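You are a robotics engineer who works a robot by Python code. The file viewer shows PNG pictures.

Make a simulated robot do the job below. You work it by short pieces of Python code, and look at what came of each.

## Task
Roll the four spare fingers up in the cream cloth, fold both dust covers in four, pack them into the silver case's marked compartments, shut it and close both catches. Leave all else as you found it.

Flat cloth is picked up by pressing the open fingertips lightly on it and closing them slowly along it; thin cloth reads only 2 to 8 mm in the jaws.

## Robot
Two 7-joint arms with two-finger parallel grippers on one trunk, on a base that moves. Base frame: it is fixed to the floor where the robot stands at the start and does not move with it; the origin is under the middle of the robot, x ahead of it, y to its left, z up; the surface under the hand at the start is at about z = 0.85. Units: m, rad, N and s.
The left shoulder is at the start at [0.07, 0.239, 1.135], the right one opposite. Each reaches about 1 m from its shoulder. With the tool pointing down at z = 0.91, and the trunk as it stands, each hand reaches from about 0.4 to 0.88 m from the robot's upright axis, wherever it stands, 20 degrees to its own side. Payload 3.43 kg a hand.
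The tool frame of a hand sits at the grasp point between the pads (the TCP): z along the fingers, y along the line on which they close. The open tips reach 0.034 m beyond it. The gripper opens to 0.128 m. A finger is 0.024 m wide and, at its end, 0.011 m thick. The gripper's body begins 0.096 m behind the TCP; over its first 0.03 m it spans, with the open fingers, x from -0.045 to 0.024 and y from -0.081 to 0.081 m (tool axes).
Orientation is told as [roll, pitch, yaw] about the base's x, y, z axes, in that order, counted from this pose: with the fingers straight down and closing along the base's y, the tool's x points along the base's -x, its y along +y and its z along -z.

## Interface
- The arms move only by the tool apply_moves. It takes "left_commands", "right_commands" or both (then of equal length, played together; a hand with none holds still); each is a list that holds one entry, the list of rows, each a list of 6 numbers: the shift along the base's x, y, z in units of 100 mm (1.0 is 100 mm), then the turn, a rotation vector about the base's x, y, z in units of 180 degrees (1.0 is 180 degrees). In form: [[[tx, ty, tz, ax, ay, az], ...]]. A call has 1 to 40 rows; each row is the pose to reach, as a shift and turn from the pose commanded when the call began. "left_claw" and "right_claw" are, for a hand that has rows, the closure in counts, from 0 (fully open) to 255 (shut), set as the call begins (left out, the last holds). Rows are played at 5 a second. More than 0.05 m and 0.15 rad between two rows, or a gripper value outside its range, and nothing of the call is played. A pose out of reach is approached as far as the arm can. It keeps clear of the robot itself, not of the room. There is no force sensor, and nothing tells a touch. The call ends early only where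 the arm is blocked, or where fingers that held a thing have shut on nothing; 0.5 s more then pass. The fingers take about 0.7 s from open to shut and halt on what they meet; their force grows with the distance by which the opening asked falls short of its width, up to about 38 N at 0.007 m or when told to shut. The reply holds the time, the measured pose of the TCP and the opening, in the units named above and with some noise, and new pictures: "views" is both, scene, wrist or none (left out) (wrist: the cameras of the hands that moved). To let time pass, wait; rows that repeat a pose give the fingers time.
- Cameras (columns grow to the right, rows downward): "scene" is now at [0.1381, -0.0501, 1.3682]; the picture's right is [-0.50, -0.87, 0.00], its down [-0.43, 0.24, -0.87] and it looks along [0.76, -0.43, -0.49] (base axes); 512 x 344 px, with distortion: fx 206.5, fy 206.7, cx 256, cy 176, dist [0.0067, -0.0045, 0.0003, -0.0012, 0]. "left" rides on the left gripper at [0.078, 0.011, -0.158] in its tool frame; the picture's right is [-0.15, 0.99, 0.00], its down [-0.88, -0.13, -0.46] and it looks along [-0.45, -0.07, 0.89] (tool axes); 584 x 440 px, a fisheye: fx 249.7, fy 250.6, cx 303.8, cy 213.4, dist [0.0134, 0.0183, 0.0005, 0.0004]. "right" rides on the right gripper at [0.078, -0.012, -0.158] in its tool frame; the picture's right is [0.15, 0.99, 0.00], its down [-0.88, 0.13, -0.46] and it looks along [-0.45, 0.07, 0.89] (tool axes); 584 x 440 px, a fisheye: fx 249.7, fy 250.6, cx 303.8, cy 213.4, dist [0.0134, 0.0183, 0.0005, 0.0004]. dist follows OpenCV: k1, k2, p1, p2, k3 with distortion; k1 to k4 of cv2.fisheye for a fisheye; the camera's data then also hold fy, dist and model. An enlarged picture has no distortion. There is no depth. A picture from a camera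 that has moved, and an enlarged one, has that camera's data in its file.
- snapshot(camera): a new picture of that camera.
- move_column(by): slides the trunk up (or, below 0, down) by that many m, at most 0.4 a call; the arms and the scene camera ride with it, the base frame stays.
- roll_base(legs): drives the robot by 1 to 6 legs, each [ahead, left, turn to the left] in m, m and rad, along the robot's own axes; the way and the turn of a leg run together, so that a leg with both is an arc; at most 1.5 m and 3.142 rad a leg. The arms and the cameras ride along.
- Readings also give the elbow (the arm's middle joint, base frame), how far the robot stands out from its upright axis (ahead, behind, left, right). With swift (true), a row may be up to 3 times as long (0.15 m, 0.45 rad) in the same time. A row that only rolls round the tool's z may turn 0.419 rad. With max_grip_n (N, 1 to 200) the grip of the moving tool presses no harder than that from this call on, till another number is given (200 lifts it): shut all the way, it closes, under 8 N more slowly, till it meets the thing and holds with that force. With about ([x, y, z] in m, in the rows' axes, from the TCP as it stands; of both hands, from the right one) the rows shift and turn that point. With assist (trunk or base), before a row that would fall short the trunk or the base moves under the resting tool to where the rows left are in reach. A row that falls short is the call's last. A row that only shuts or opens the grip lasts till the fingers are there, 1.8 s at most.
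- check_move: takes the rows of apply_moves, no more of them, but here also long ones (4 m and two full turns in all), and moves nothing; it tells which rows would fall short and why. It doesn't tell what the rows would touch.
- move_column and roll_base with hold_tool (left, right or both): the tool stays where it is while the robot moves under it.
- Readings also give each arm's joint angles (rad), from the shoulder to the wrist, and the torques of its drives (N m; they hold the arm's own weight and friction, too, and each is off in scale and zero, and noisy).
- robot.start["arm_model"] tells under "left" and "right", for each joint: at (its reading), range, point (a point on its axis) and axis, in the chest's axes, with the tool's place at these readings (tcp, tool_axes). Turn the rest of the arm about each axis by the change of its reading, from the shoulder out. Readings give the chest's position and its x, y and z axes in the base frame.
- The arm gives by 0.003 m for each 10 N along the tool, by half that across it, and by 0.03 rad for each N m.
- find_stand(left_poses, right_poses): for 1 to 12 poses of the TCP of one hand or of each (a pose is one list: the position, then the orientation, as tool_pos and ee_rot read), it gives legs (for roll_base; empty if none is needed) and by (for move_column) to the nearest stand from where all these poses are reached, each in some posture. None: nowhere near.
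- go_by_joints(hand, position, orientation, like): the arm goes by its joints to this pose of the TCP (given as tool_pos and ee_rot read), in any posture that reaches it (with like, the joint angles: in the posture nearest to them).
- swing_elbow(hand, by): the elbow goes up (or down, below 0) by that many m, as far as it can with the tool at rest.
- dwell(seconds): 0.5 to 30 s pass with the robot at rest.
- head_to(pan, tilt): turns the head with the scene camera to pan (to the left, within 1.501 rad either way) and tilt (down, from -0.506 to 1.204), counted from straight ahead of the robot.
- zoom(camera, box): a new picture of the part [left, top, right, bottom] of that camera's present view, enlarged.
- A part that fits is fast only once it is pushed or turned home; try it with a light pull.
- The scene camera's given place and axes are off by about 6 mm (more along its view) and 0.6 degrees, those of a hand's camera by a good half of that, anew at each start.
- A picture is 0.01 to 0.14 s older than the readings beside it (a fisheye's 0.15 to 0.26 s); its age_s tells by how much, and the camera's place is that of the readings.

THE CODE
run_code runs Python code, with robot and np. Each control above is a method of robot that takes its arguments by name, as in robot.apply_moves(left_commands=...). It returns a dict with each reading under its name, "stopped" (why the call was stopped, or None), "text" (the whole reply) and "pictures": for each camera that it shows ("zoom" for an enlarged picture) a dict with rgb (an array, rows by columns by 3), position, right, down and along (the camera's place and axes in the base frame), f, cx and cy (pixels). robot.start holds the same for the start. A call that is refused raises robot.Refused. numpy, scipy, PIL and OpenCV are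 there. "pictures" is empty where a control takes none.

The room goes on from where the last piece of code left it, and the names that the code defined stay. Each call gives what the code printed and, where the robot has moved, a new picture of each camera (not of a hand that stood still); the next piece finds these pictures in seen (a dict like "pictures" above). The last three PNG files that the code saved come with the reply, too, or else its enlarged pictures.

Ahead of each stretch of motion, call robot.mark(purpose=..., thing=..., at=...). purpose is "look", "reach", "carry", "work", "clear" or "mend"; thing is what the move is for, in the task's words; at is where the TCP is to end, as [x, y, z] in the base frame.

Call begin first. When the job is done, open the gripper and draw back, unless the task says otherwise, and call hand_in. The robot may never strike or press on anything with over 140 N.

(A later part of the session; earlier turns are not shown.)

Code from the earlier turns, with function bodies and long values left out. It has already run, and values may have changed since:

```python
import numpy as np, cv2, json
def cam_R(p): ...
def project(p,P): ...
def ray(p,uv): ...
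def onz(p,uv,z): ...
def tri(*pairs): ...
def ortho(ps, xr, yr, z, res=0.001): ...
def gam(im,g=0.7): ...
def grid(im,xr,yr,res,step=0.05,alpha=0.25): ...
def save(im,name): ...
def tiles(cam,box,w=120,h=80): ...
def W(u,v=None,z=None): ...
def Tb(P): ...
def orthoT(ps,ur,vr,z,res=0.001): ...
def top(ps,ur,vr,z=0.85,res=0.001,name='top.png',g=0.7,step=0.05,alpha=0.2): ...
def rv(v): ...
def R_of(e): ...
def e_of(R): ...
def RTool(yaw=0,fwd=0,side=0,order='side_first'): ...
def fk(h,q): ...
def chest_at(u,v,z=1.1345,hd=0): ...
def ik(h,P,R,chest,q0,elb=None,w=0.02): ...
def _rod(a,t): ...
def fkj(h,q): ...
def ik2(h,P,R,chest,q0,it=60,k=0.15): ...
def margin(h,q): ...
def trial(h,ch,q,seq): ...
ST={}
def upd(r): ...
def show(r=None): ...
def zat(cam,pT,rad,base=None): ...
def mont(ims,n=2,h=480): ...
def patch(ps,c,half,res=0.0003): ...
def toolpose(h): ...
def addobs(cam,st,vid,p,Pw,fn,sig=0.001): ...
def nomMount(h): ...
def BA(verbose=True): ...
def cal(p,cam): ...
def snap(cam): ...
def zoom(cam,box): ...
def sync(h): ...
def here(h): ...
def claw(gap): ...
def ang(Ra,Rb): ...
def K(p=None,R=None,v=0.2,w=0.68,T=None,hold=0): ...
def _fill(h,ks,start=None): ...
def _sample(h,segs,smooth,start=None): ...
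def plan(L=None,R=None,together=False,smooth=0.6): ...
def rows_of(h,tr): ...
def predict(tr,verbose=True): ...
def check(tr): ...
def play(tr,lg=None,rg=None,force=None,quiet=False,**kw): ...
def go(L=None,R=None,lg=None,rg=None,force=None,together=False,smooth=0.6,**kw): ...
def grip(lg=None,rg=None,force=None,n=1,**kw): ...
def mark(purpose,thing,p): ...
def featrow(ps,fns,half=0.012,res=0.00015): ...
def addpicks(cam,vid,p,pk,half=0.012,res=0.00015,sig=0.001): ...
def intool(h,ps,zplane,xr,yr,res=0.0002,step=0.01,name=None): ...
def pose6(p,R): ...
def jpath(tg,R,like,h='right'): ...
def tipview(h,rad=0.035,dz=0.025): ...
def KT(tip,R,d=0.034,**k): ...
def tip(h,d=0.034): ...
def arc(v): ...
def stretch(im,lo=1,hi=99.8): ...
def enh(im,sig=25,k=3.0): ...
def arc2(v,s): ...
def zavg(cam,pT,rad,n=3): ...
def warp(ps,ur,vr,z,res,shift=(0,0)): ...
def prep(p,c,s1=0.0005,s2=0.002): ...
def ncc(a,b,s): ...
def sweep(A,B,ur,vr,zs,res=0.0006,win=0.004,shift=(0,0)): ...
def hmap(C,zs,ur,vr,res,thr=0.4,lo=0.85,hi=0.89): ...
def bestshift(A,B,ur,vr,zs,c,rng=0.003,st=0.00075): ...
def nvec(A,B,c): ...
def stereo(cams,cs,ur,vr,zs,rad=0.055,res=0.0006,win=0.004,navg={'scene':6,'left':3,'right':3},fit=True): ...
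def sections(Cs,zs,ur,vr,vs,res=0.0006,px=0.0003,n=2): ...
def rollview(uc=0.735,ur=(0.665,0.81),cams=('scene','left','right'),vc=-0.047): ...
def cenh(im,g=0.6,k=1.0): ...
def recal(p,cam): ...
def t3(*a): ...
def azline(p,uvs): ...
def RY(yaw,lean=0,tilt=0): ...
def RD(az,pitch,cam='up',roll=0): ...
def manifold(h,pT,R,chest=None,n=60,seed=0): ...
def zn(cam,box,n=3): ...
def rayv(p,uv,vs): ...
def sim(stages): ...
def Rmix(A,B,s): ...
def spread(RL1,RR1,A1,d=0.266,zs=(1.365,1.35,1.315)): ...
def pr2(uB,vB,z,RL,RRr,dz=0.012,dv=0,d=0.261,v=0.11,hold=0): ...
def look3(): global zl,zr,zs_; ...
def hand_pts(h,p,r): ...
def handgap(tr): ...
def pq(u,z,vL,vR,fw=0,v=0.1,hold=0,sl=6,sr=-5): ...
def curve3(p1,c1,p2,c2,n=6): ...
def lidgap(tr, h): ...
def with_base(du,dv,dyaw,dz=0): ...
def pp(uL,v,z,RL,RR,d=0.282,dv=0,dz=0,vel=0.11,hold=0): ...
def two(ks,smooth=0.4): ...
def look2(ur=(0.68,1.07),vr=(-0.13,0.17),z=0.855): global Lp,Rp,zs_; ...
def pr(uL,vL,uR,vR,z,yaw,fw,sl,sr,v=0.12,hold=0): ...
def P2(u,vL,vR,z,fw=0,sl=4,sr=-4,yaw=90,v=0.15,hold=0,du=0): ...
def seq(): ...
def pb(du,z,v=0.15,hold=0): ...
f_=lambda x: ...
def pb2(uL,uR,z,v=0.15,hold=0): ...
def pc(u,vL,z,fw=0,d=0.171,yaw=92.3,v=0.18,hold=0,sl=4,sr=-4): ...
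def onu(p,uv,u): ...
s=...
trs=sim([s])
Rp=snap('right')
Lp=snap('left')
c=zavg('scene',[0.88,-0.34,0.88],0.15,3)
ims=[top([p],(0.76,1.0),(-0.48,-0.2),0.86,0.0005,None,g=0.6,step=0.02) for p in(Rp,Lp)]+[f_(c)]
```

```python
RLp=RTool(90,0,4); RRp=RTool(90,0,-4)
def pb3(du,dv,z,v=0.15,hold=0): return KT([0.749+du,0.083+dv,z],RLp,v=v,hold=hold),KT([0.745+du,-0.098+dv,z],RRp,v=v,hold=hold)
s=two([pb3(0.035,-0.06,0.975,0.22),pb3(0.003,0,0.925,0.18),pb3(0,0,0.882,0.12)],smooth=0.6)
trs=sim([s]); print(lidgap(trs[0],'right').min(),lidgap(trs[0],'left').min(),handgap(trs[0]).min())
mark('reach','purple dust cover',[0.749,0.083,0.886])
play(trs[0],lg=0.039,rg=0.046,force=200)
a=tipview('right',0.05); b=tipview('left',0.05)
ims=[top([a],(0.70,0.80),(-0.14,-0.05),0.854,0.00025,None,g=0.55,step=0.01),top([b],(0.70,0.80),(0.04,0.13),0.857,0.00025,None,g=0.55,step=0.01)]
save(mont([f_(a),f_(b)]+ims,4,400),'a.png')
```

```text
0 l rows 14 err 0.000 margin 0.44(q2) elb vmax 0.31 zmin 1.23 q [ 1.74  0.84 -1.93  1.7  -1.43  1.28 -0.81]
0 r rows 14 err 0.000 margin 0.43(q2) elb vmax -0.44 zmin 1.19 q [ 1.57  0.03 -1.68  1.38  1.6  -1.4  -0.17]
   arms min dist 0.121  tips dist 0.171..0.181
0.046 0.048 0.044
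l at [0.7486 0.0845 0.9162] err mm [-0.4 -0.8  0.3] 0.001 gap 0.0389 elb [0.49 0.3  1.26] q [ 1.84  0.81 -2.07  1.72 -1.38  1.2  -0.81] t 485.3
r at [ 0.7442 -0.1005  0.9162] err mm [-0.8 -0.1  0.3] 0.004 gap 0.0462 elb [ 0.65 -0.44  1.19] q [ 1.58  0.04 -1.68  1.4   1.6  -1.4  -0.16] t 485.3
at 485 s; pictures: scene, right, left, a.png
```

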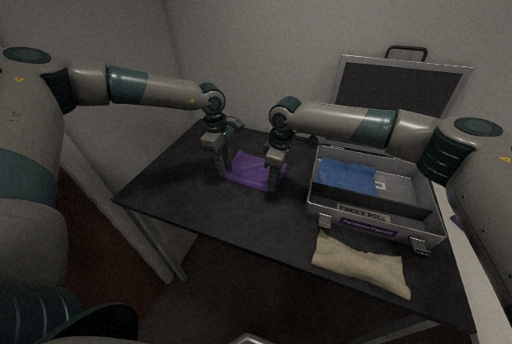

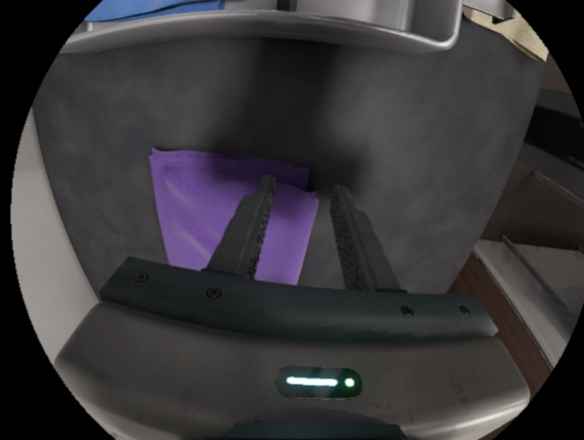

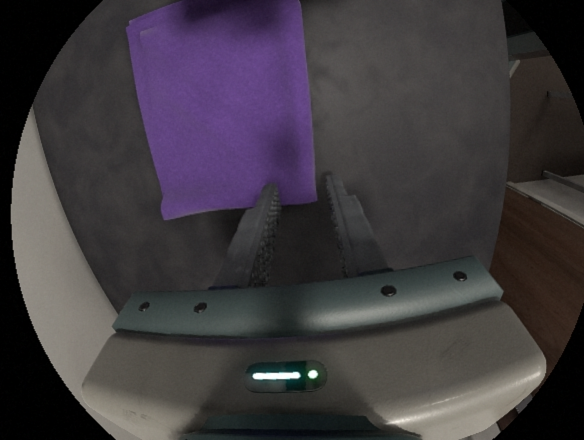

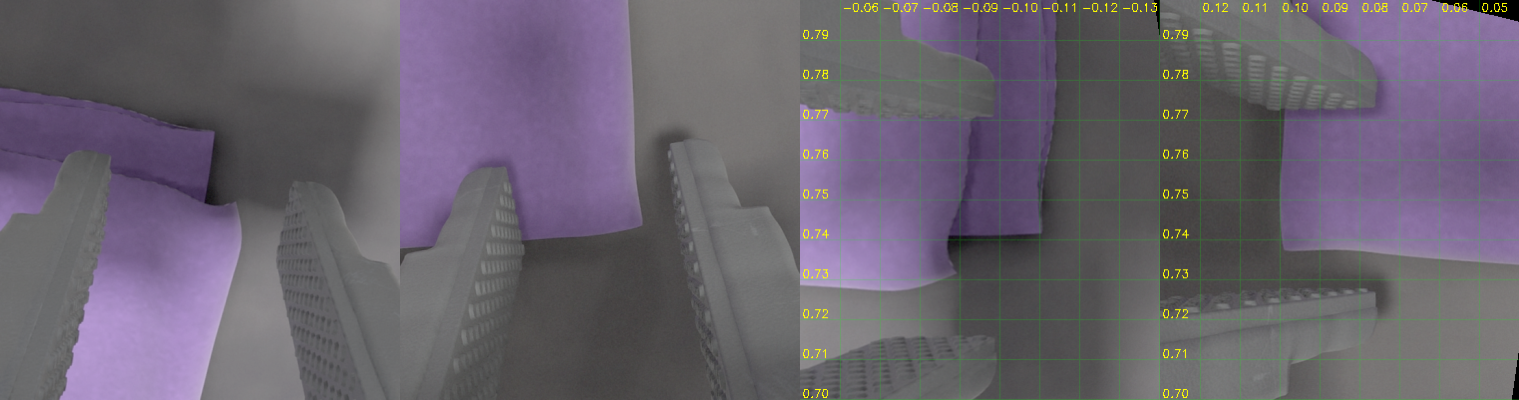

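```python
s=two([(KT([0.7505,0.083,0.8515],RLp,v=0.06,hold=0.2),KT([0.746,-0.095,0.8515],RRp,v=0.06,hold=0.2))],smooth=0.3)
play(sim([s])[0])
grip(0,0,force=30,n=4)
a=tipview('right',0.04); b=tipview('left',0.04); c=zavg('scene',[0.79,-0.0,0.865],0.12,3)
save(mont([f_(a),f_(b),f_(c)],3,420),'a.png')
```

```text
0 l rows 6 err 0.000 margin 0.51(q3) elb vmax 0.31 zmin 1.22 q [ 1.72  0.81 -1.99  1.68 -1.45  1.21 -0.81]
0 r rows 6 err 0.000 margin 0.43(q2) elb vmax -0.44 zmin 1.17 q [ 1.52  0.03 -1.69  1.36  1.56 -1.37 -0.18]
   arms min dist 0.128  tips dist 0.178..0.181
l at [0.7498 0.0849 0.8864] err mm [-0.7 -0.5  1. ] 0.001 gap 0.0389 elb [0.5  0.3  1.25] q [ 1.8   0.8  -2.1   1.7  -1.4   1.14 -0.81] t 486.9
r at [ 0.7452 -0.0975  0.8874] err mm [-0.8 -0.2  2. ] 0.004 gap 0.0462 elb [ 0.65 -0.44  1.17] q [ 1.54  0.02 -1.71  1.37  1.58 -1.36 -0.17] t 486.9
l at [0.7498 0.0846 0.8867] err mm [-0.7 -0.8  1.3] 0.006 gap 0.0017 elb [0.5  0.3  1.25] q [ 1.8   0.8  -2.1   1.7  -1.41  1.13 -0.81] t 489.2
r at [ 0.7451 -0.0978  0.8875] err mm [-0.9 -0.4  2.1] 0.008 gap 0.0023 elb [ 0.65 -0.44  1.17] q [ 1.54  0.03 -1.71  1.38  1.57 -1.35 -0.17] t 489.2
at 489 s; pictures: scene, right, left, a.png
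```

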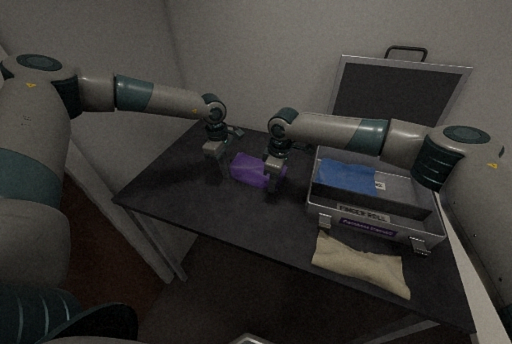

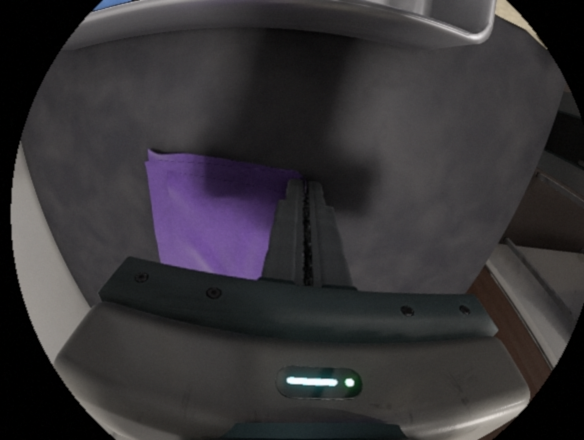

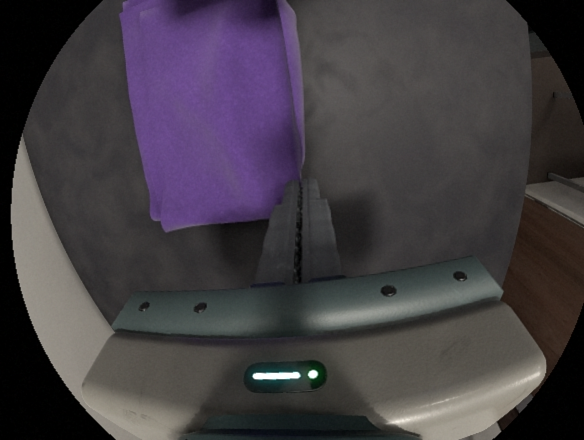

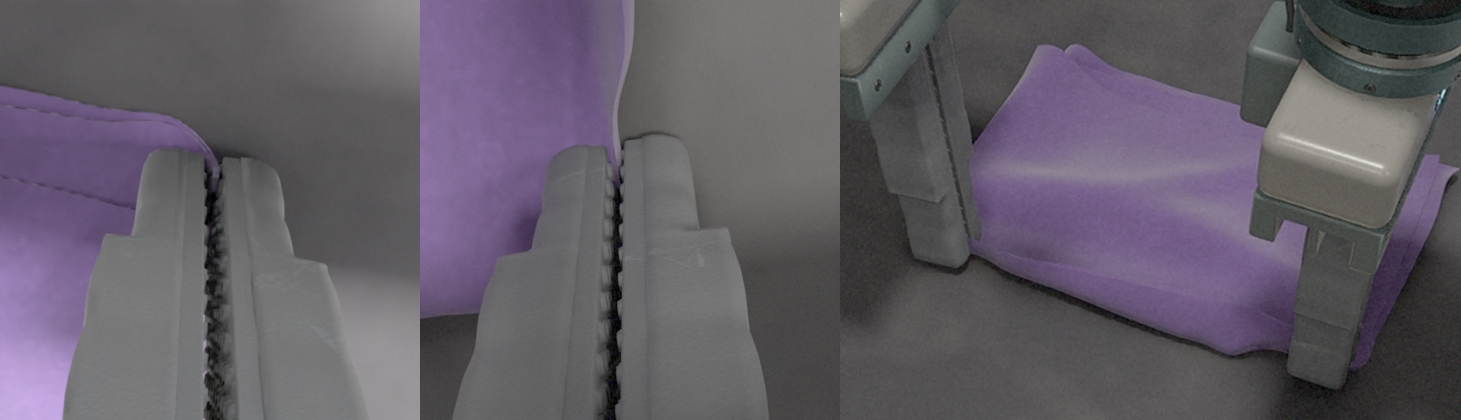

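```python
mark('carry','purple dust cover',[0.93,-0.36,0.91])
s=two([(KT([0.757,0.083,0.902],RLp,v=0.07),KT([0.753,-0.095,0.902],RRp,v=0.07))],smooth=0.4)
play(sim([s])[0])
a=tipview('right',0.06); b=tipview('left',0.06); c=zavg('scene',[0.78,-0.0,0.885],0.12,3)
save(mont([f_(a),f_(b),f_(c)],3,420),'a.png')
```

```text
0 l rows 6 err 0.000 margin 0.49(q3) elb vmax 0.30 zmin 1.24 q [ 1.8   0.81 -1.98  1.67 -1.38  1.28 -0.83]
0 r rows 6 err 0.000 margin 0.43(q2) elb vmax -0.44 zmin 1.17 q [ 1.59  0.03 -1.65  1.34  1.62 -1.42 -0.2 ]
   arms min dist 0.128  tips dist 0.178..0.178
l at [0.7564 0.0847 0.9362] err mm [-0.6 -0.7  0.3] 0.006 gap 0.0017 elb [0.49 0.3  1.27] q [ 1.86  0.81 -2.06  1.7  -1.35  1.22 -0.83] t 490.8
r at [ 0.7523 -0.0974  0.9362] err mm [-0.7 -0.1  0.3] 0.005 gap 0.0023 elb [ 0.65 -0.44  1.2 ] q [ 1.6   0.03 -1.66  1.37  1.62 -1.42 -0.19] t 490.8
at 492 s; pictures: scene, right, left, a.png
```

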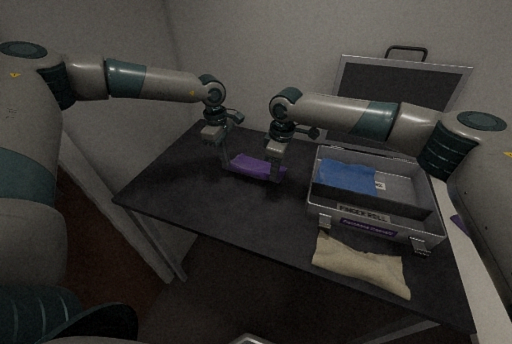

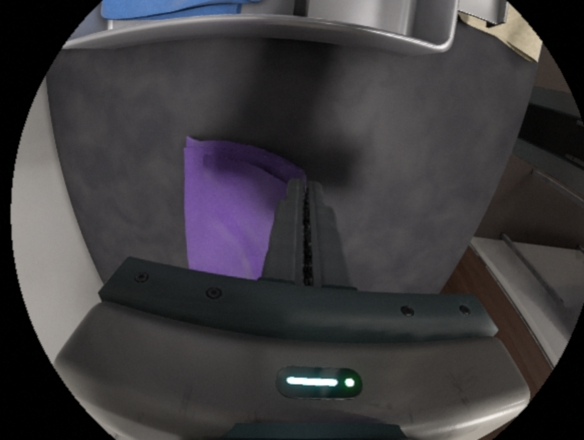

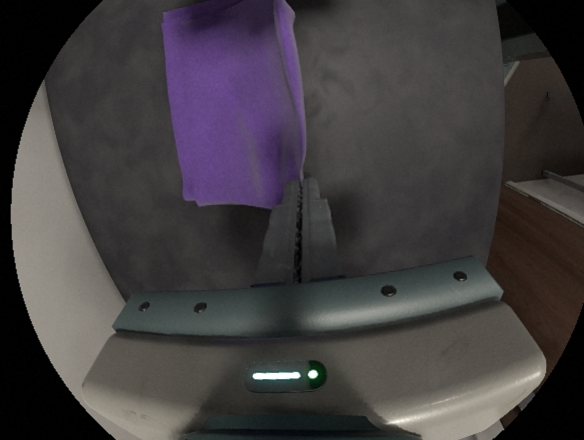

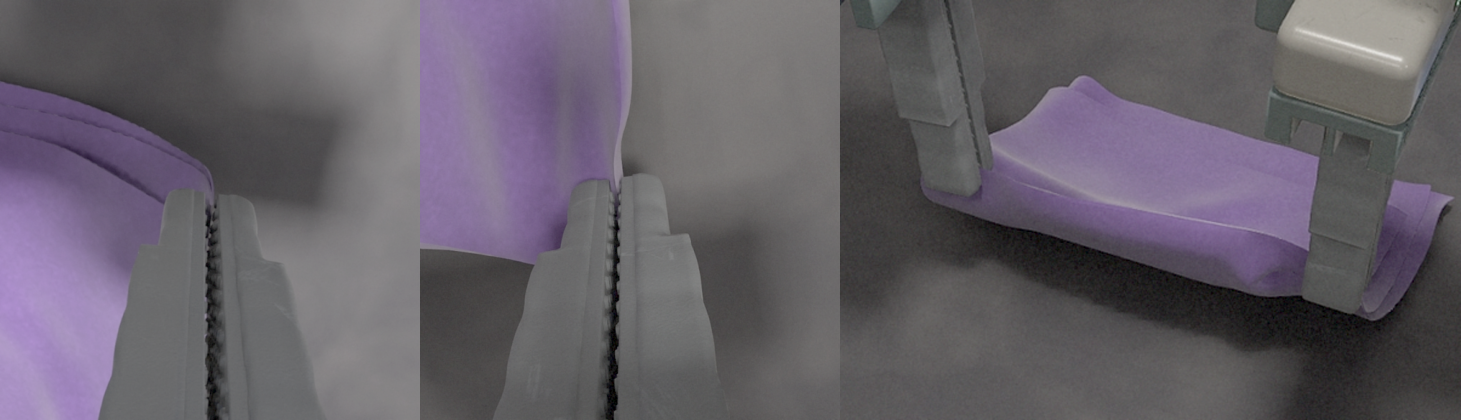

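```python
dd=0.1795
sA=two([pc(0.785,0.083,0.985,yaw=89.5,d=0.178,v=0.13),pc(0.80,0.06,1.105,yaw=90,d=dd,v=0.16),pc(0.75,-0.28,1.115,d=dd,v=0.22),pc(0.738,-0.361,1.105,d=dd,v=0.15)],smooth=0.6)
sB=two([pc(0.752,-0.361,1.040,-2,d=dd,v=0.12),pc(0.825,-0.359,0.993,-8,d=dd,v=0.1),pc(0.875,-0.357,0.942,-13,d=dd,v=0.09),pc(0.912,-0.356,0.907,-17,d=dd,v=0.08),pc(0.946,-0.355,0.883,-21,d=dd,v=0.06)],smooth=0.4)
trs=sim([sA,sB])
for t in trs: print(handgap(t).min(),lidgap(t,'right').min(),lidgap(t,'left').min())
play(trs[0])
a=tipview('right',0.12); b=tipview('left',0.12); c=zavg('scene',[0.74,-0.45,1.02],0.15,3)
save(mont([f_(a),f_(b),f_(c)],3,420),'a.png')
```

```text
0 l rows 21 err 0.000 margin 0.34(q2) elb vmax 0.30 zmin 1.26 q [ 2.02 -0.06 -1.74  1.25 -1.06  1.48 -0.33]
0 r rows 21 err 0.000 margin 0.25(q6) elb vmax -0.43 zmin 1.20 q [ 1.92  0.93 -1.58  1.71  1.87 -1.75 -0.73]
   arms min dist 0.128  tips dist 0.178..0.180
1 l rows 20 err 0.000 margin 0.21(q2) elb vmax -0.04 zmin 1.19 q [ 1.6  -0.2  -1.87  0.8  -1.61  1.11 -0.54]
1 r rows 20 err 0.000 margin 0.27(q6) elb vmax -0.73 zmin 1.17 q [ 1.51  0.76 -1.63  1.37  1.37 -1.13 -0.91]
   arms min dist 0.129  tips dist 0.179..0.180
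0.051 0.105 0.184
0.052 0.026 0.033
l at [ 0.7372 -0.3596  1.1389] err mm [-0.8 -1.  -0. ] 0.003 gap 0.0017 elb [ 0.58 -0.04  1.39] q [ 2.09 -0.05 -1.84  1.28 -0.97  1.4  -0.36] t 496.9
r at [ 0.7446 -0.5439  1.1392] err mm [-0.6 -1.2  0.3] 0.004 gap 0.0023 elb [ 0.51 -0.79  1.28] q [ 1.86  0.92 -1.48  1.73  1.84 -1.8  -0.7 ] t 496.9
at 497 s; pictures: scene, right, left, a.png
```

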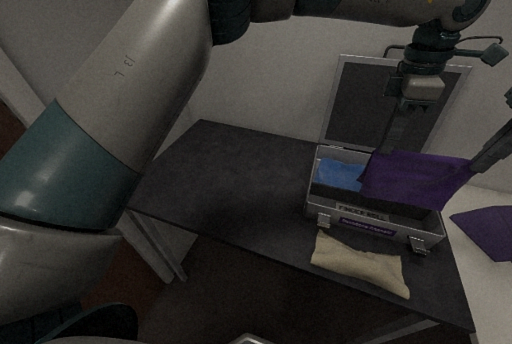

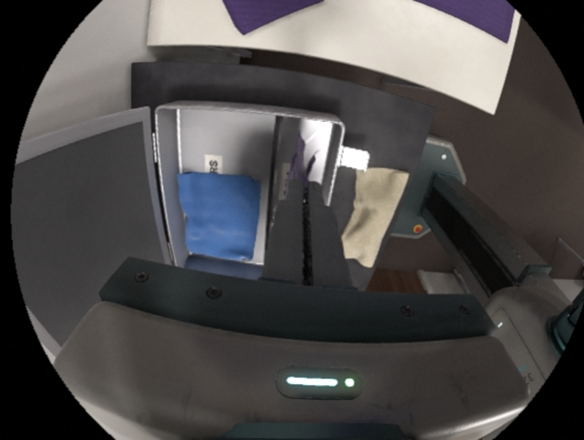

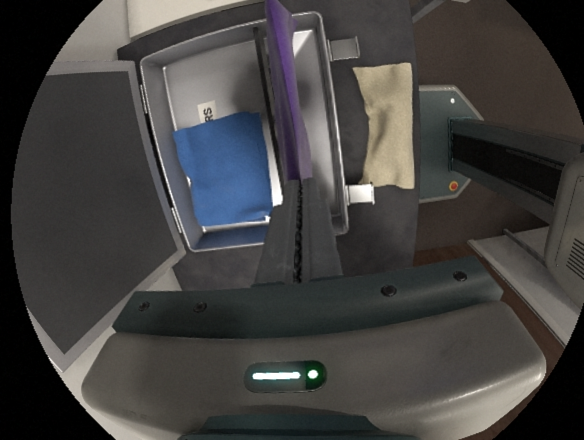

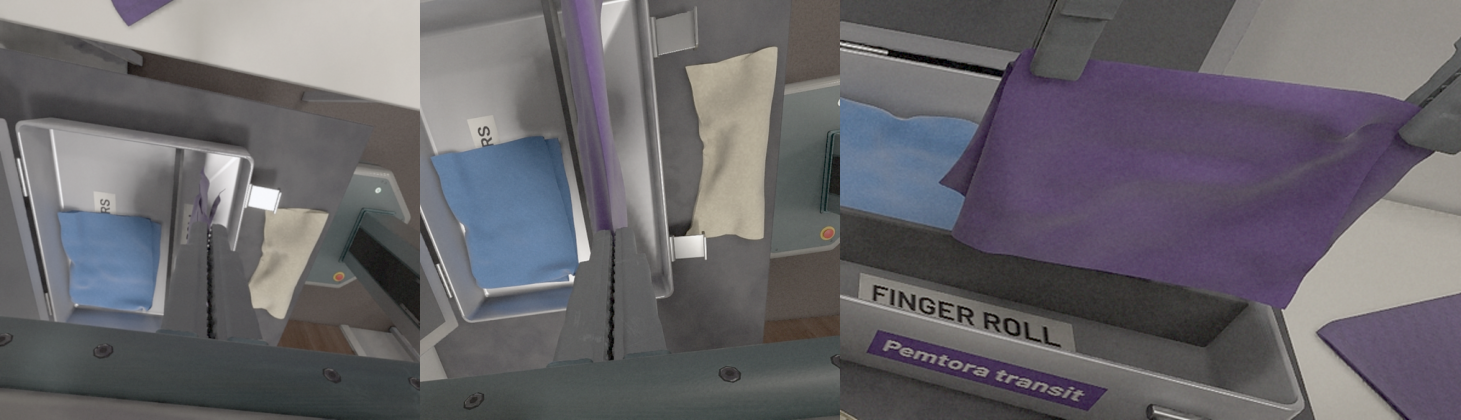

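```python
sc=420/c['rgb'].shape[0]
for (x,y),u in(((952,233),0.725),((940,181),0.745),((1287,308),0.74),((1256,302),0.73)): print(onu(c,((x-840)/sc,y/sc),u))
a=zavg('right',[0.745,-0.55,0.96],0.05,3); save(f_(a),'a.png')
```

```text
[ 0.725 -0.356  0.967]
[ 0.745 -0.339  0.993]
[ 0.74  -0.56   0.962]
[ 0.73  -0.537  0.97 ]
at 497 s; pictures: a.png
```

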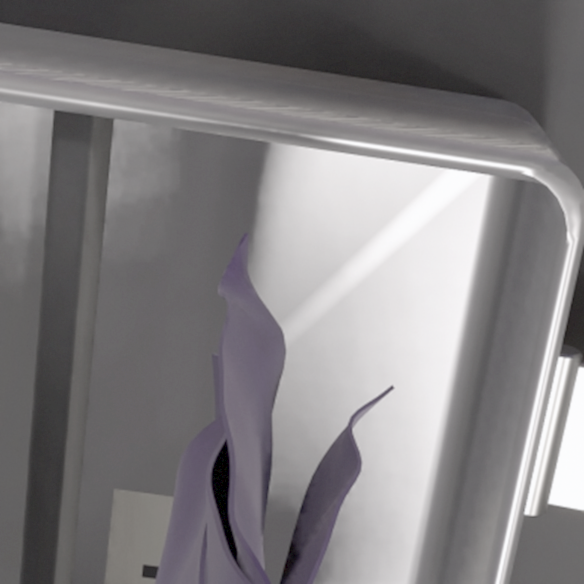

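```python
sB=two([pc(0.752,-0.359,1.032,-2,d=dd,v=0.12),pc(0.822,-0.357,0.988,-8,d=dd,v=0.1),pc(0.872,-0.355,0.940,-13,d=dd,v=0.09),pc(0.908,-0.353,0.907,-17,d=dd,v=0.08),pc(0.942,-0.352,0.883,-20,d=dd,v=0.06)],smooth=0.4)
trs=sim([sB]); print(lidgap(trs[0],'right').min(),lidgap(trs[0],'left').min())
play(trs[0])
Rp=snap('right'); Lp=snap('left'); c=zavg('scene',[0.88,-0.44,0.88],0.15,3)
ims=[top([p],(0.76,1.0),(-0.59,-0.3),0.862,0.0005,None,g=0.6,step=0.02) for p in(Rp,Lp)]+[f_(c)]
save(mont(ims,3,440),'b.png')
```

```text
0 l rows 20 err 0.000 margin 0.22(q2) elb vmax -0.04 zmin 1.20 q [ 1.62 -0.18 -1.91  0.82 -1.56  1.09 -0.54]
0 r rows 20 err 0.000 margin 0.22(q6) elb vmax -0.73 zmin 1.16 q [ 1.5   0.75 -1.59  1.37  1.36 -1.18 -0.91]
   arms min dist 0.129  tips dist 0.179..0.180
0.027 0.035
l at [ 0.9294 -0.3504  0.9149] err mm [-1.  -0.8  0. ] 0.001 gap 0.0017 elb [ 0.62 -0.1   1.23] q [ 1.71 -0.2  -2.09  0.87 -1.37  0.99 -0.52] t 501.3
r at [ 0.9368 -0.5341  0.915 ] err mm [-0.8 -0.4  0.1] 0.006 gap 0.0023 elb [ 0.57 -0.74  1.17] q [ 1.51  0.76 -1.59  1.4   1.36 -1.18 -0.9 ] t 501.3
at 501 s; pictures: scene, right, left, b.png
```

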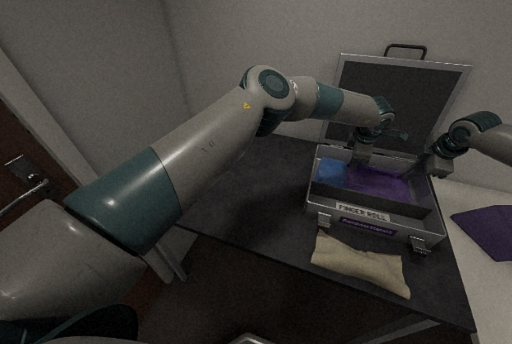

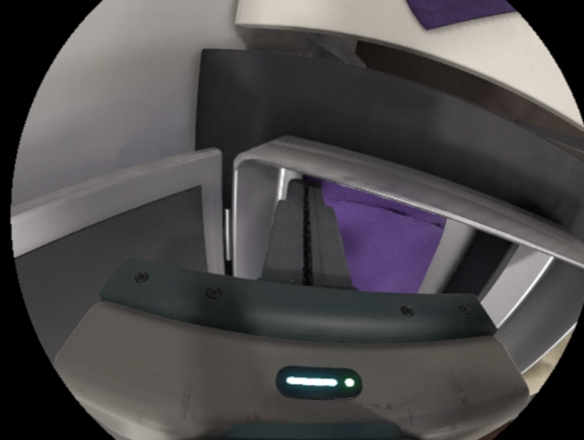

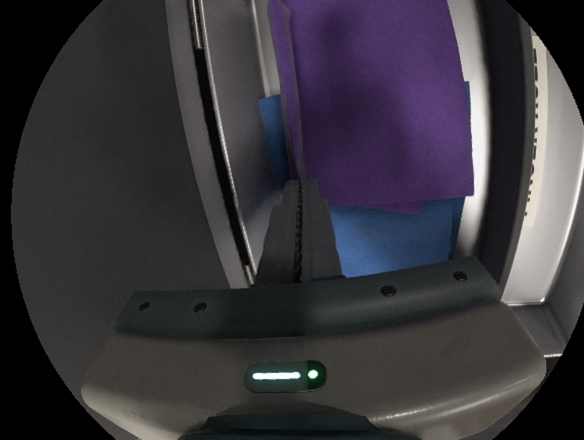

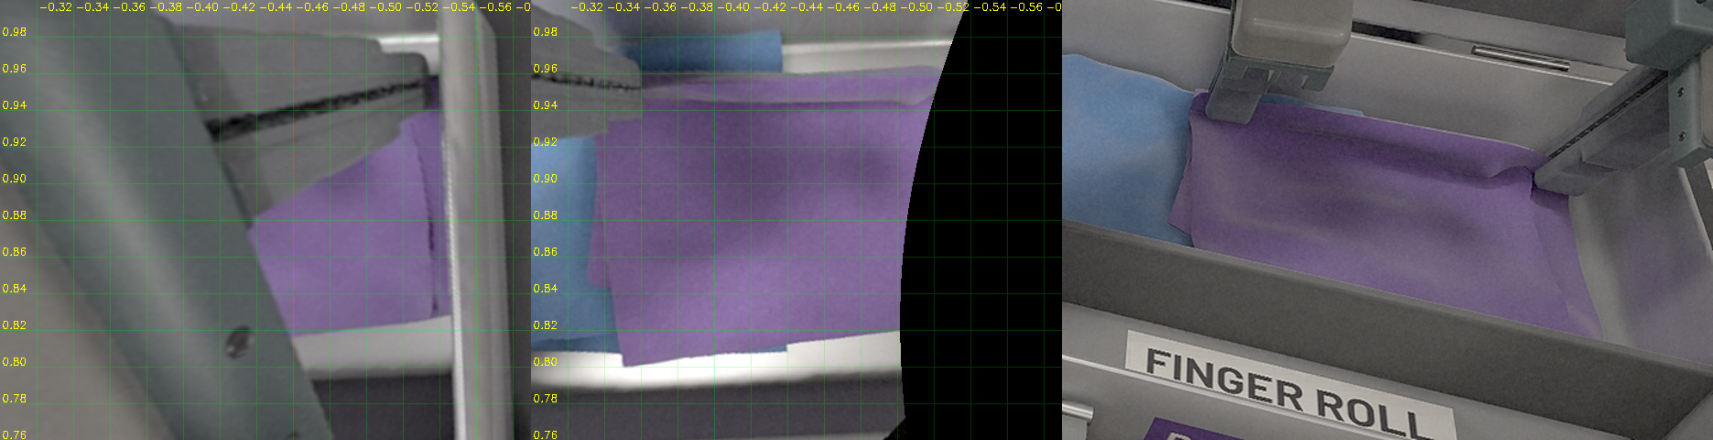

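```python
s=two([pc(0.942,-0.352,0.883,-20,d=dd,hold=0.3),pc(0.949,-0.353,0.898,-20,d=dd,v=0.05),pc(0.944,-0.353,0.915,-20,d=dd,v=0.06),pc(0.918,-0.353,0.918,-20,d=dd,v=0.08)],smooth=0.3)
trs=sim([s]); print(lidgap(trs[0],'right').min(),lidgap(trs[0],'left').min())
mark('clear','purple dust cover',[0.906,-0.353,0.95])
play(trs[0],lg=0.015,rg=0.015,force=200)
Rp=snap('right'); Lp=snap('left'); c=zavg('scene',[0.88,-0.44,0.88],0.15,3)
ims=[top([p],(0.76,1.0),(-0.59,-0.3),0.866,0.0005,None,g=0.6,step=0.02) for p in(Rp,Lp)]+[f_(c)]
save(mont(ims,3,440),'b.png')
a=zavg('left',[0.84,-0.345,0.868],0.055,4); b=zavg('right',[0.85,-0.53,0.862],0.055,4)
save(mont([f_(a),f_(b)],2,500),'a.png')
```

```text
0 l rows 8 err 0.000 margin 0.19(q2) elb vmax -0.07 zmin 1.22 q [ 1.73 -0.14 -1.96  0.99 -1.49  1.09 -0.44]
0 r rows 8 err 0.000 margin 0.75(q6) elb vmax -0.73 zmin 1.16 q [ 1.53  0.81 -1.55  1.49  1.36 -1.26 -0.85]
   arms min dist 0.129  tips dist 0.179..0.180
0.018 0.024
l at [ 0.9062 -0.3508  0.9505] err mm [-0.2 -0.2  0.6] 0.001 gap 0.0149 elb [ 0.62 -0.08  1.27] q [ 1.8  -0.16 -2.1   1.02 -1.35  0.99 -0.43] t 504.3
r at [ 0.9127 -0.5354  0.9498] err mm [-0.9 -0.7 -0.1] 0.006 gap 0.0155 elb [ 0.56 -0.76  1.18] q [ 1.54  0.82 -1.57  1.51  1.36 -1.25 -0.84] t 504.3
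at 504 s; pictures: scene, right, left, b.png, a.png
```

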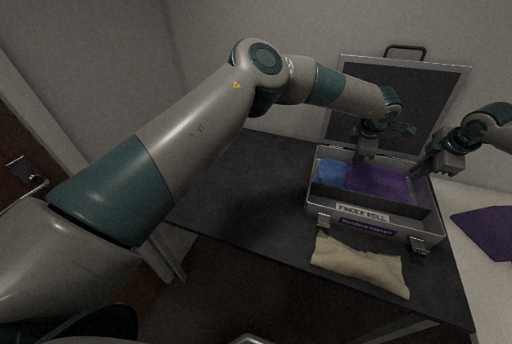

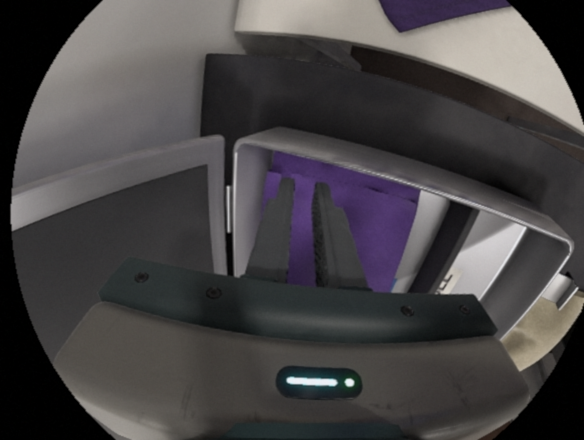

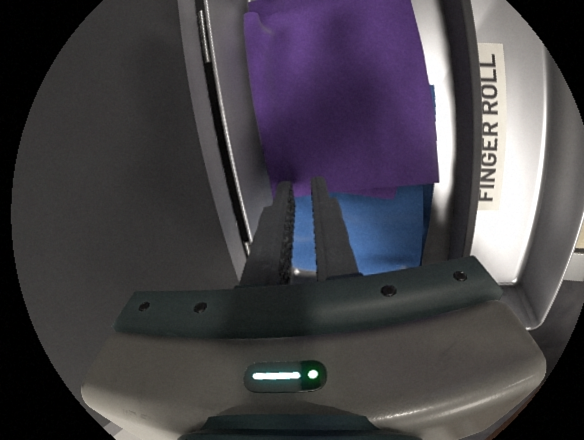

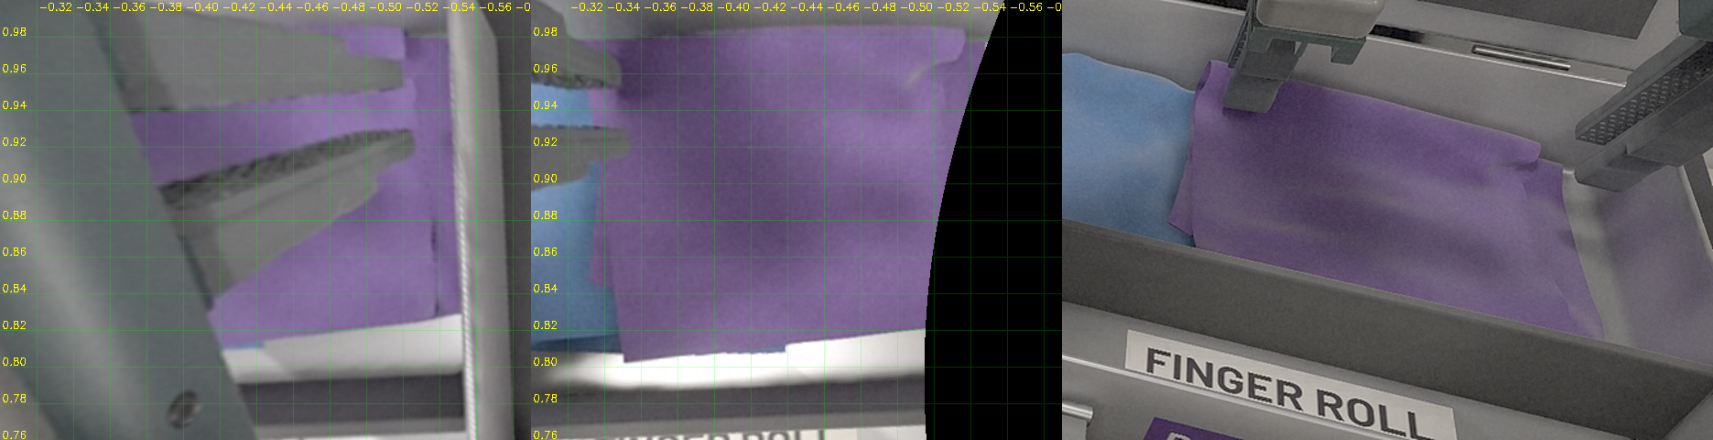

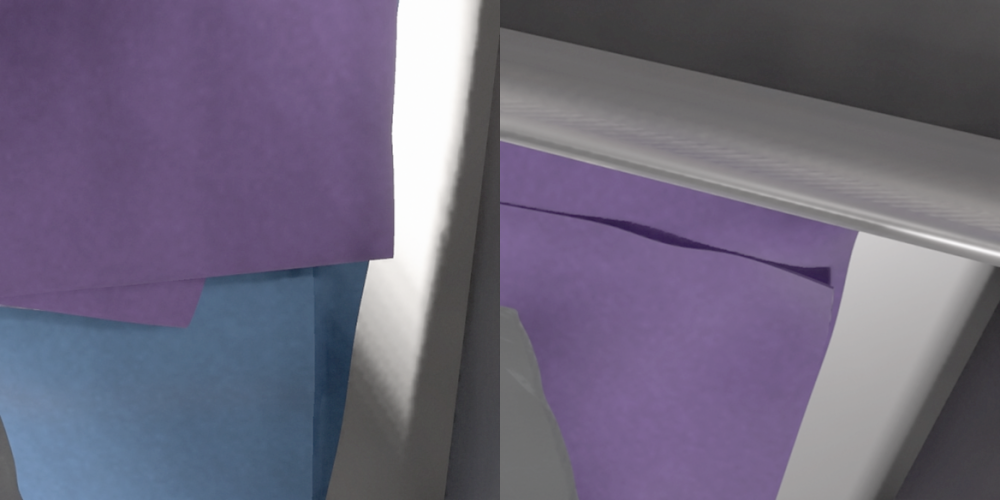

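```python
Rs=RTool(92.3,-20,1)
tr=sim([dict(L=[KT([0.921,-0.361,0.89],Rs,v=0.08),KT([0.922,-0.362,0.8686],Rs,v=0.04,hold=0.2)],smooth=0.3)])[0]
print(handgap(tr).min(),lidgap(tr,'left').min())
mark('work','purple dust cover (even out the fold)',[0.938,-0.35,0.90])
play(tr,lg=0.0,force=200)
a=tipview('left',0.07); c=zavg('scene',[0.91,-0.37,0.87],0.07,4)
save(mont([f_(a),f_(c)],2,440),'a.png'); print(ST['left_joint torques'])
```

```text
0 l rows 8 err 0.000 margin 0.17(q2) elb vmax -0.09 zmin 1.21 q [ 1.65 -0.22 -2.01  0.87 -1.52  1.08 -0.45]
0.033 0.051
l at [ 0.9101 -0.3617  0.9009] err mm [-0.3 -0.3  0.4] 0.002 gap 0.0 elb [ 0.62 -0.11  1.23] q [ 1.7  -0.23 -2.09  0.91 -1.44  1.03 -0.43] t 506.0
[31.67, 2.1, 7.55, -1.24, -0.16, -0.33, -0.33]
at 506 s; pictures: scene, left, a.png
```

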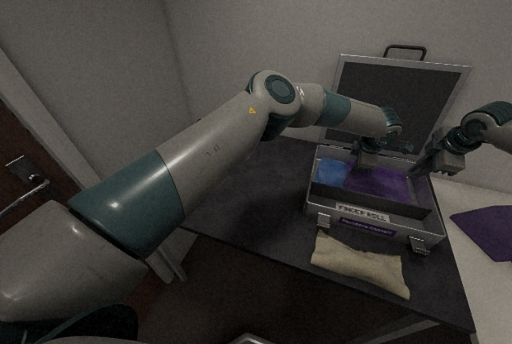

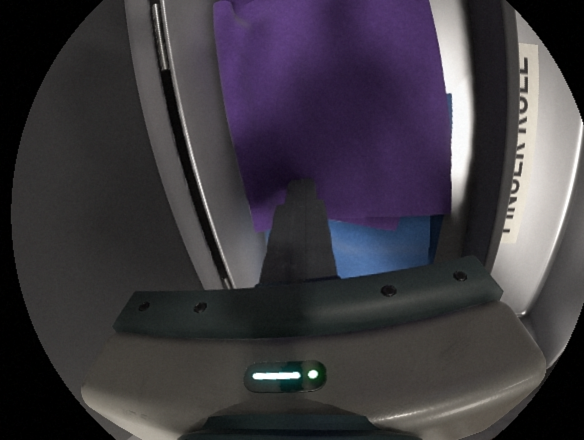

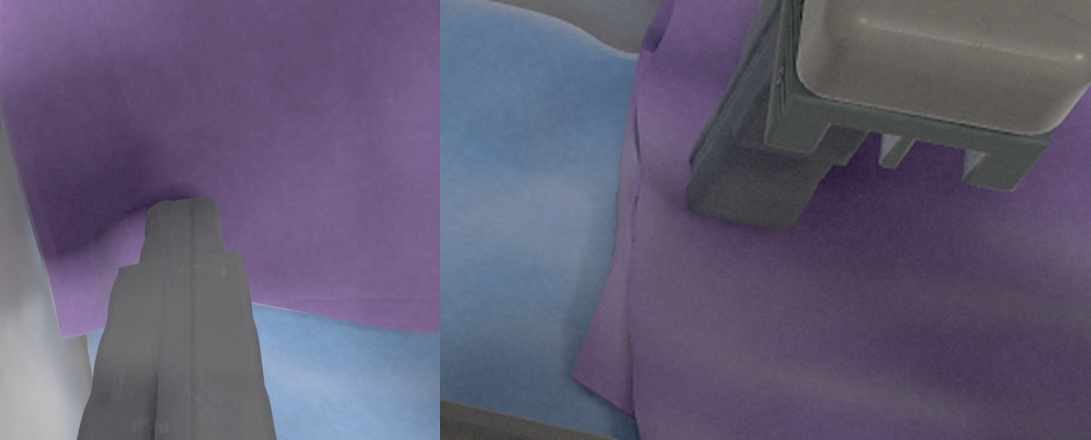

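```python
tr=sim([dict(L=[KT([0.924,-0.3615,0.8676],Rs,v=0.03),KT([0.950,-0.353,0.8678],Rs,v=0.04)],smooth=0.3)])[0]
print(lidgap(tr,'left').min())
play(tr)
Lp=snap('left'); c=zavg('scene',[0.88,-0.42,0.87],0.13,4)
save(mont([top([Lp],(0.76,1.0),(-0.55,-0.28),0.866,0.0005,None,g=0.6,step=0.02),f_(c)],2,440),'a.png')
```

```text
0 l rows 6 err 0.000 margin 0.15(q2) elb vmax -0.11 zmin 1.19 q [ 1.6  -0.26 -1.97  0.69 -1.51  1.1  -0.59]
0.026
l at [ 0.9371 -0.353   0.9   ] err mm [-1.2 -0.6  0.3] 0.003 gap 0.0 elb [ 0.61 -0.12  1.21] q [ 1.65 -0.25 -2.07  0.74 -1.41  1.05 -0.56] t 507.6
at 508 s; pictures: scene, left, a.png
```

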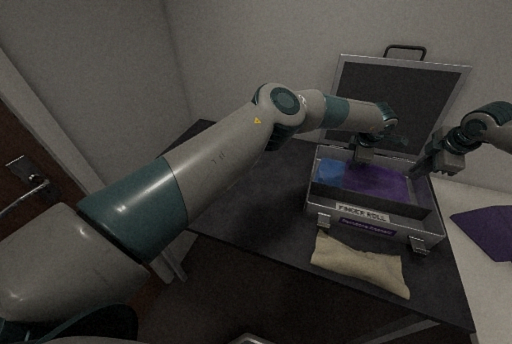

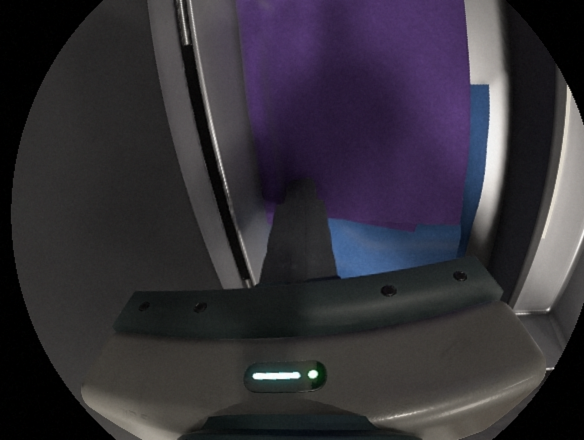

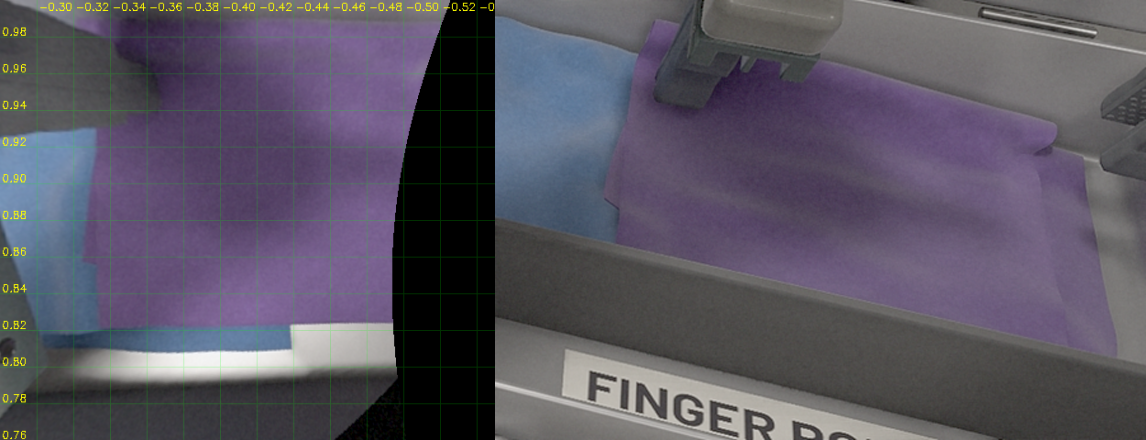

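```python
sc=440/c['rgb'].shape[0]
for (x,y),u in(((657,20),0.974),((1050,122),0.982),((1083,153),0.982),((800,66),0.977)): print(onu(c,((x-495)/sc,y/sc),u))
a=zavg('left',[0.965,-0.40,0.88],0.08,3); b=zavg('right',[0.90,-0.52,0.865],0.09,3)
save(mont([f_(a),f_(b)],2,500),'a.png')
```

```text
[ 0.974 -0.337  0.89 ]
[ 0.982 -0.528  0.875]
[ 0.982 -0.55   0.861]
[ 0.977 -0.411  0.879]
at 508 s; pictures: a.png
```

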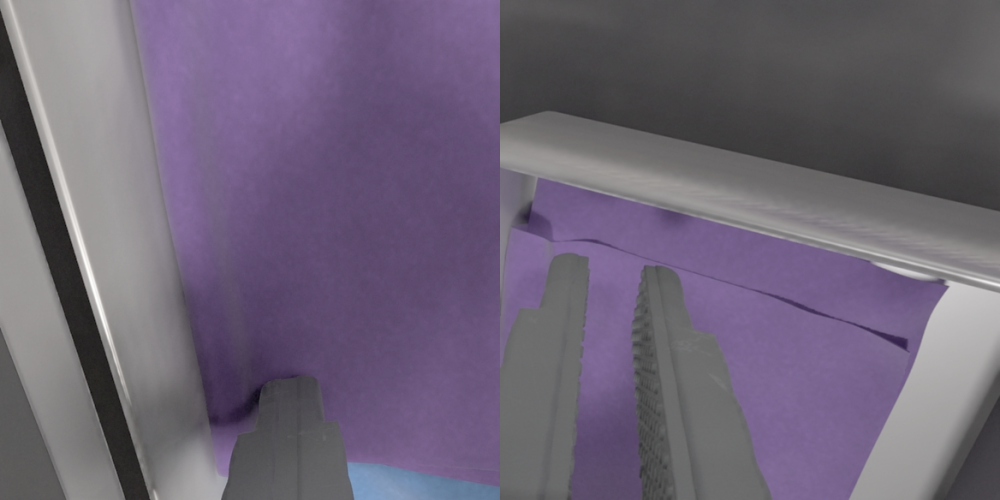

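```python
tr=sim([dict(L=[KT([0.933,-0.352,0.8672],Rs,v=0.04),KT([0.930,-0.352,0.89],Rs,v=0.08),KT([0.918,-0.353,0.918],RTool(92.3,-20,4),v=0.12)],smooth=0.25)])[0]
play(tr)
Lp=snap('left'); c=zavg('scene',[0.88,-0.42,0.87],0.13,4)
save(mont([top([Lp],(0.76,1.0),(-0.55,-0.22),0.866,0.0005,None,g=0.6,step=0.02),f_(c)],2,440),'a.png')
```

```text
0 l rows 7 err 0.000 margin 0.14(q2) elb vmax -0.07 zmin 1.20 q [ 1.72 -0.14 -1.93  0.99 -1.52  1.1  -0.44]
l at [ 0.9057 -0.3513  0.9499] err mm [-0.7 -0.7  0. ] 0.006 gap 0.0 elb [ 0.62 -0.08  1.26] q [ 1.78 -0.15 -2.04  1.02 -1.42  1.03 -0.41] t 509.7
at 510 s; pictures: scene, left, a.png
```

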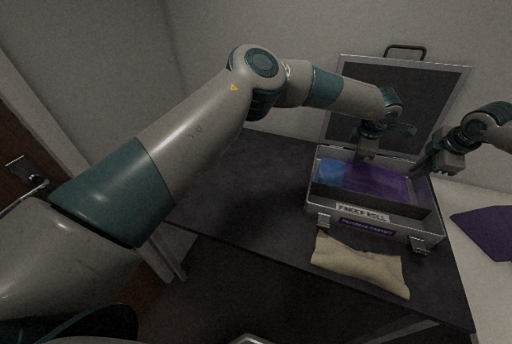

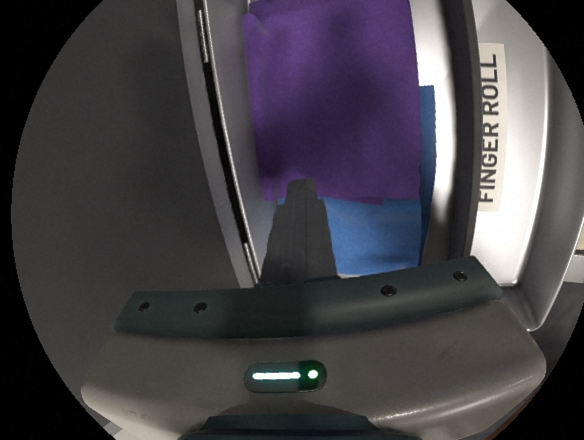

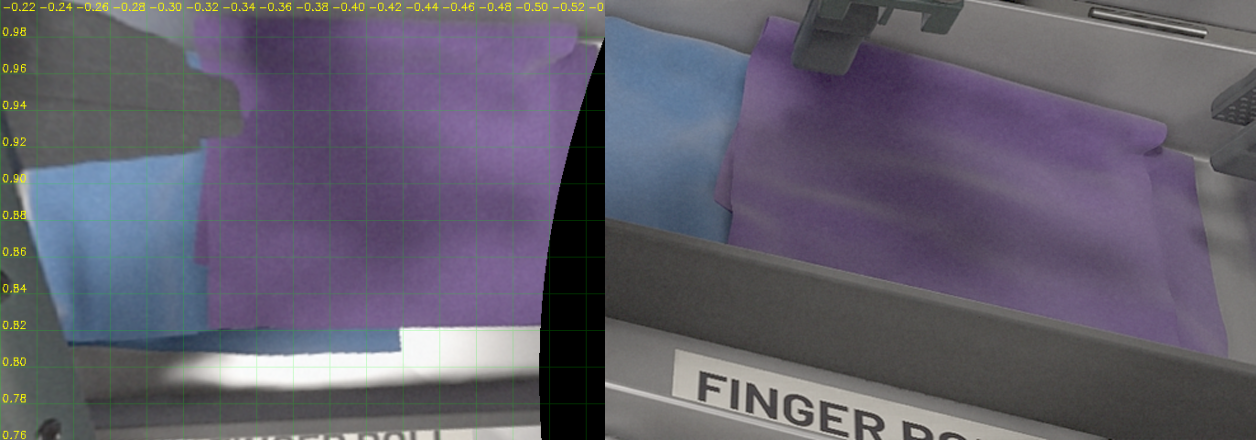

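```python
def pr2(u,z,fw=0,v=0.18,hold=0,vL=-0.318,vR=-0.479,du=0.0,yaw=90): return KT([u,vL,z],RTool(yaw,fw,4),v=v,hold=hold),KT([u+du,vR,z],RTool(yaw,fw,-4),v=v,hold=hold)
s=two([pr2(0.86,0.975,-12,vL=-0.345,vR=-0.52,v=0.16),pr2(0.68,0.99,-2,v=0.22),pr2(0.582,0.955,0,v=0.16)],smooth=0.6)
trs=sim([s]); print(lidgap(trs[0],'right').min(),lidgap(trs[0],'left').min(),handgap(trs[0]).min())
for h in('left','right'): print([tuple(np.round(Tb(p+r[:,2]*0.034)[[0,2]],3)) for p,r in trs[0][h]][:6])
```

```text
0 l rows 13 err 0.000 margin 0.25(q2) elb vmax 0.03 zmin 1.25 q [ 1.92  0.09 -1.83  1.98 -1.34  1.17  0.18]
0 r rows 13 err 0.000 margin 0.14(q4) elb vmax -0.75 zmin 1.18 q [ 1.66  1.04 -1.56  2.38  1.68 -1.53 -0.18]
   arms min dist 0.111  tips dist 0.161..0.179
0.047 0.054 0.035
[(np.float64(0.916), np.float64(0.92)), (np.float64(0.906), np.float64(0.93)), (np.float64(0.885), np.float64(0.95)), (np.float64(0.86), np.float64(0.968)), (np.float64(0.823), np.float64(0.978)), (np.float64(0.78), np.float64(0.982))]
[(np.float64(0.923), np.float64(0.92)), (np.float64(0.911), np.float64(0.93)), (np.float64(0.889), np.float64(0.95)), (np.float64(0.861), np.float64(0.968)), (np.float64(0.823), np.float64(0.978)), (np.float64(0.78), np.float64(0.982))]
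at 510 s; pictures: none, as the robot has not moved
```

```python
mark('reach','finger roll',[0.582,-0.318,0.885])
play(trs[0],lg=0.06,rg=0.06,force=200)
Rp=snap('right'); Lp=snap('left'); c=zavg('scene',[0.58,-0.40,0.87],0.15,4)
ims=[top([p],(0.50,0.70),(-0.56,-0.24),0.862,0.0005,None,g=0.7,step=0.02) for p in(Rp,Lp,c)]
save(mont(ims+[f_(c)],2,400),'b.png')
```

```text
l at [ 0.581  -0.3158  0.9899] err mm [-1.  -0.2  1. ] 0.005 gap 0.0601 elb [0.59 0.01 1.37] q [ 2.03  0.06 -1.94  1.99 -1.27  1.03  0.16] t 512.6
r at [ 0.5811 -0.4817  0.9899] err mm [-0.9 -0.3  1. ] 0.006 gap 0.0604 elb [ 0.49 -0.82  1.21] q [ 1.66  1.04 -1.55  2.39  1.68 -1.53 -0.16] t 512.6
at 513 s; pictures: scene, right, left, b.png
```

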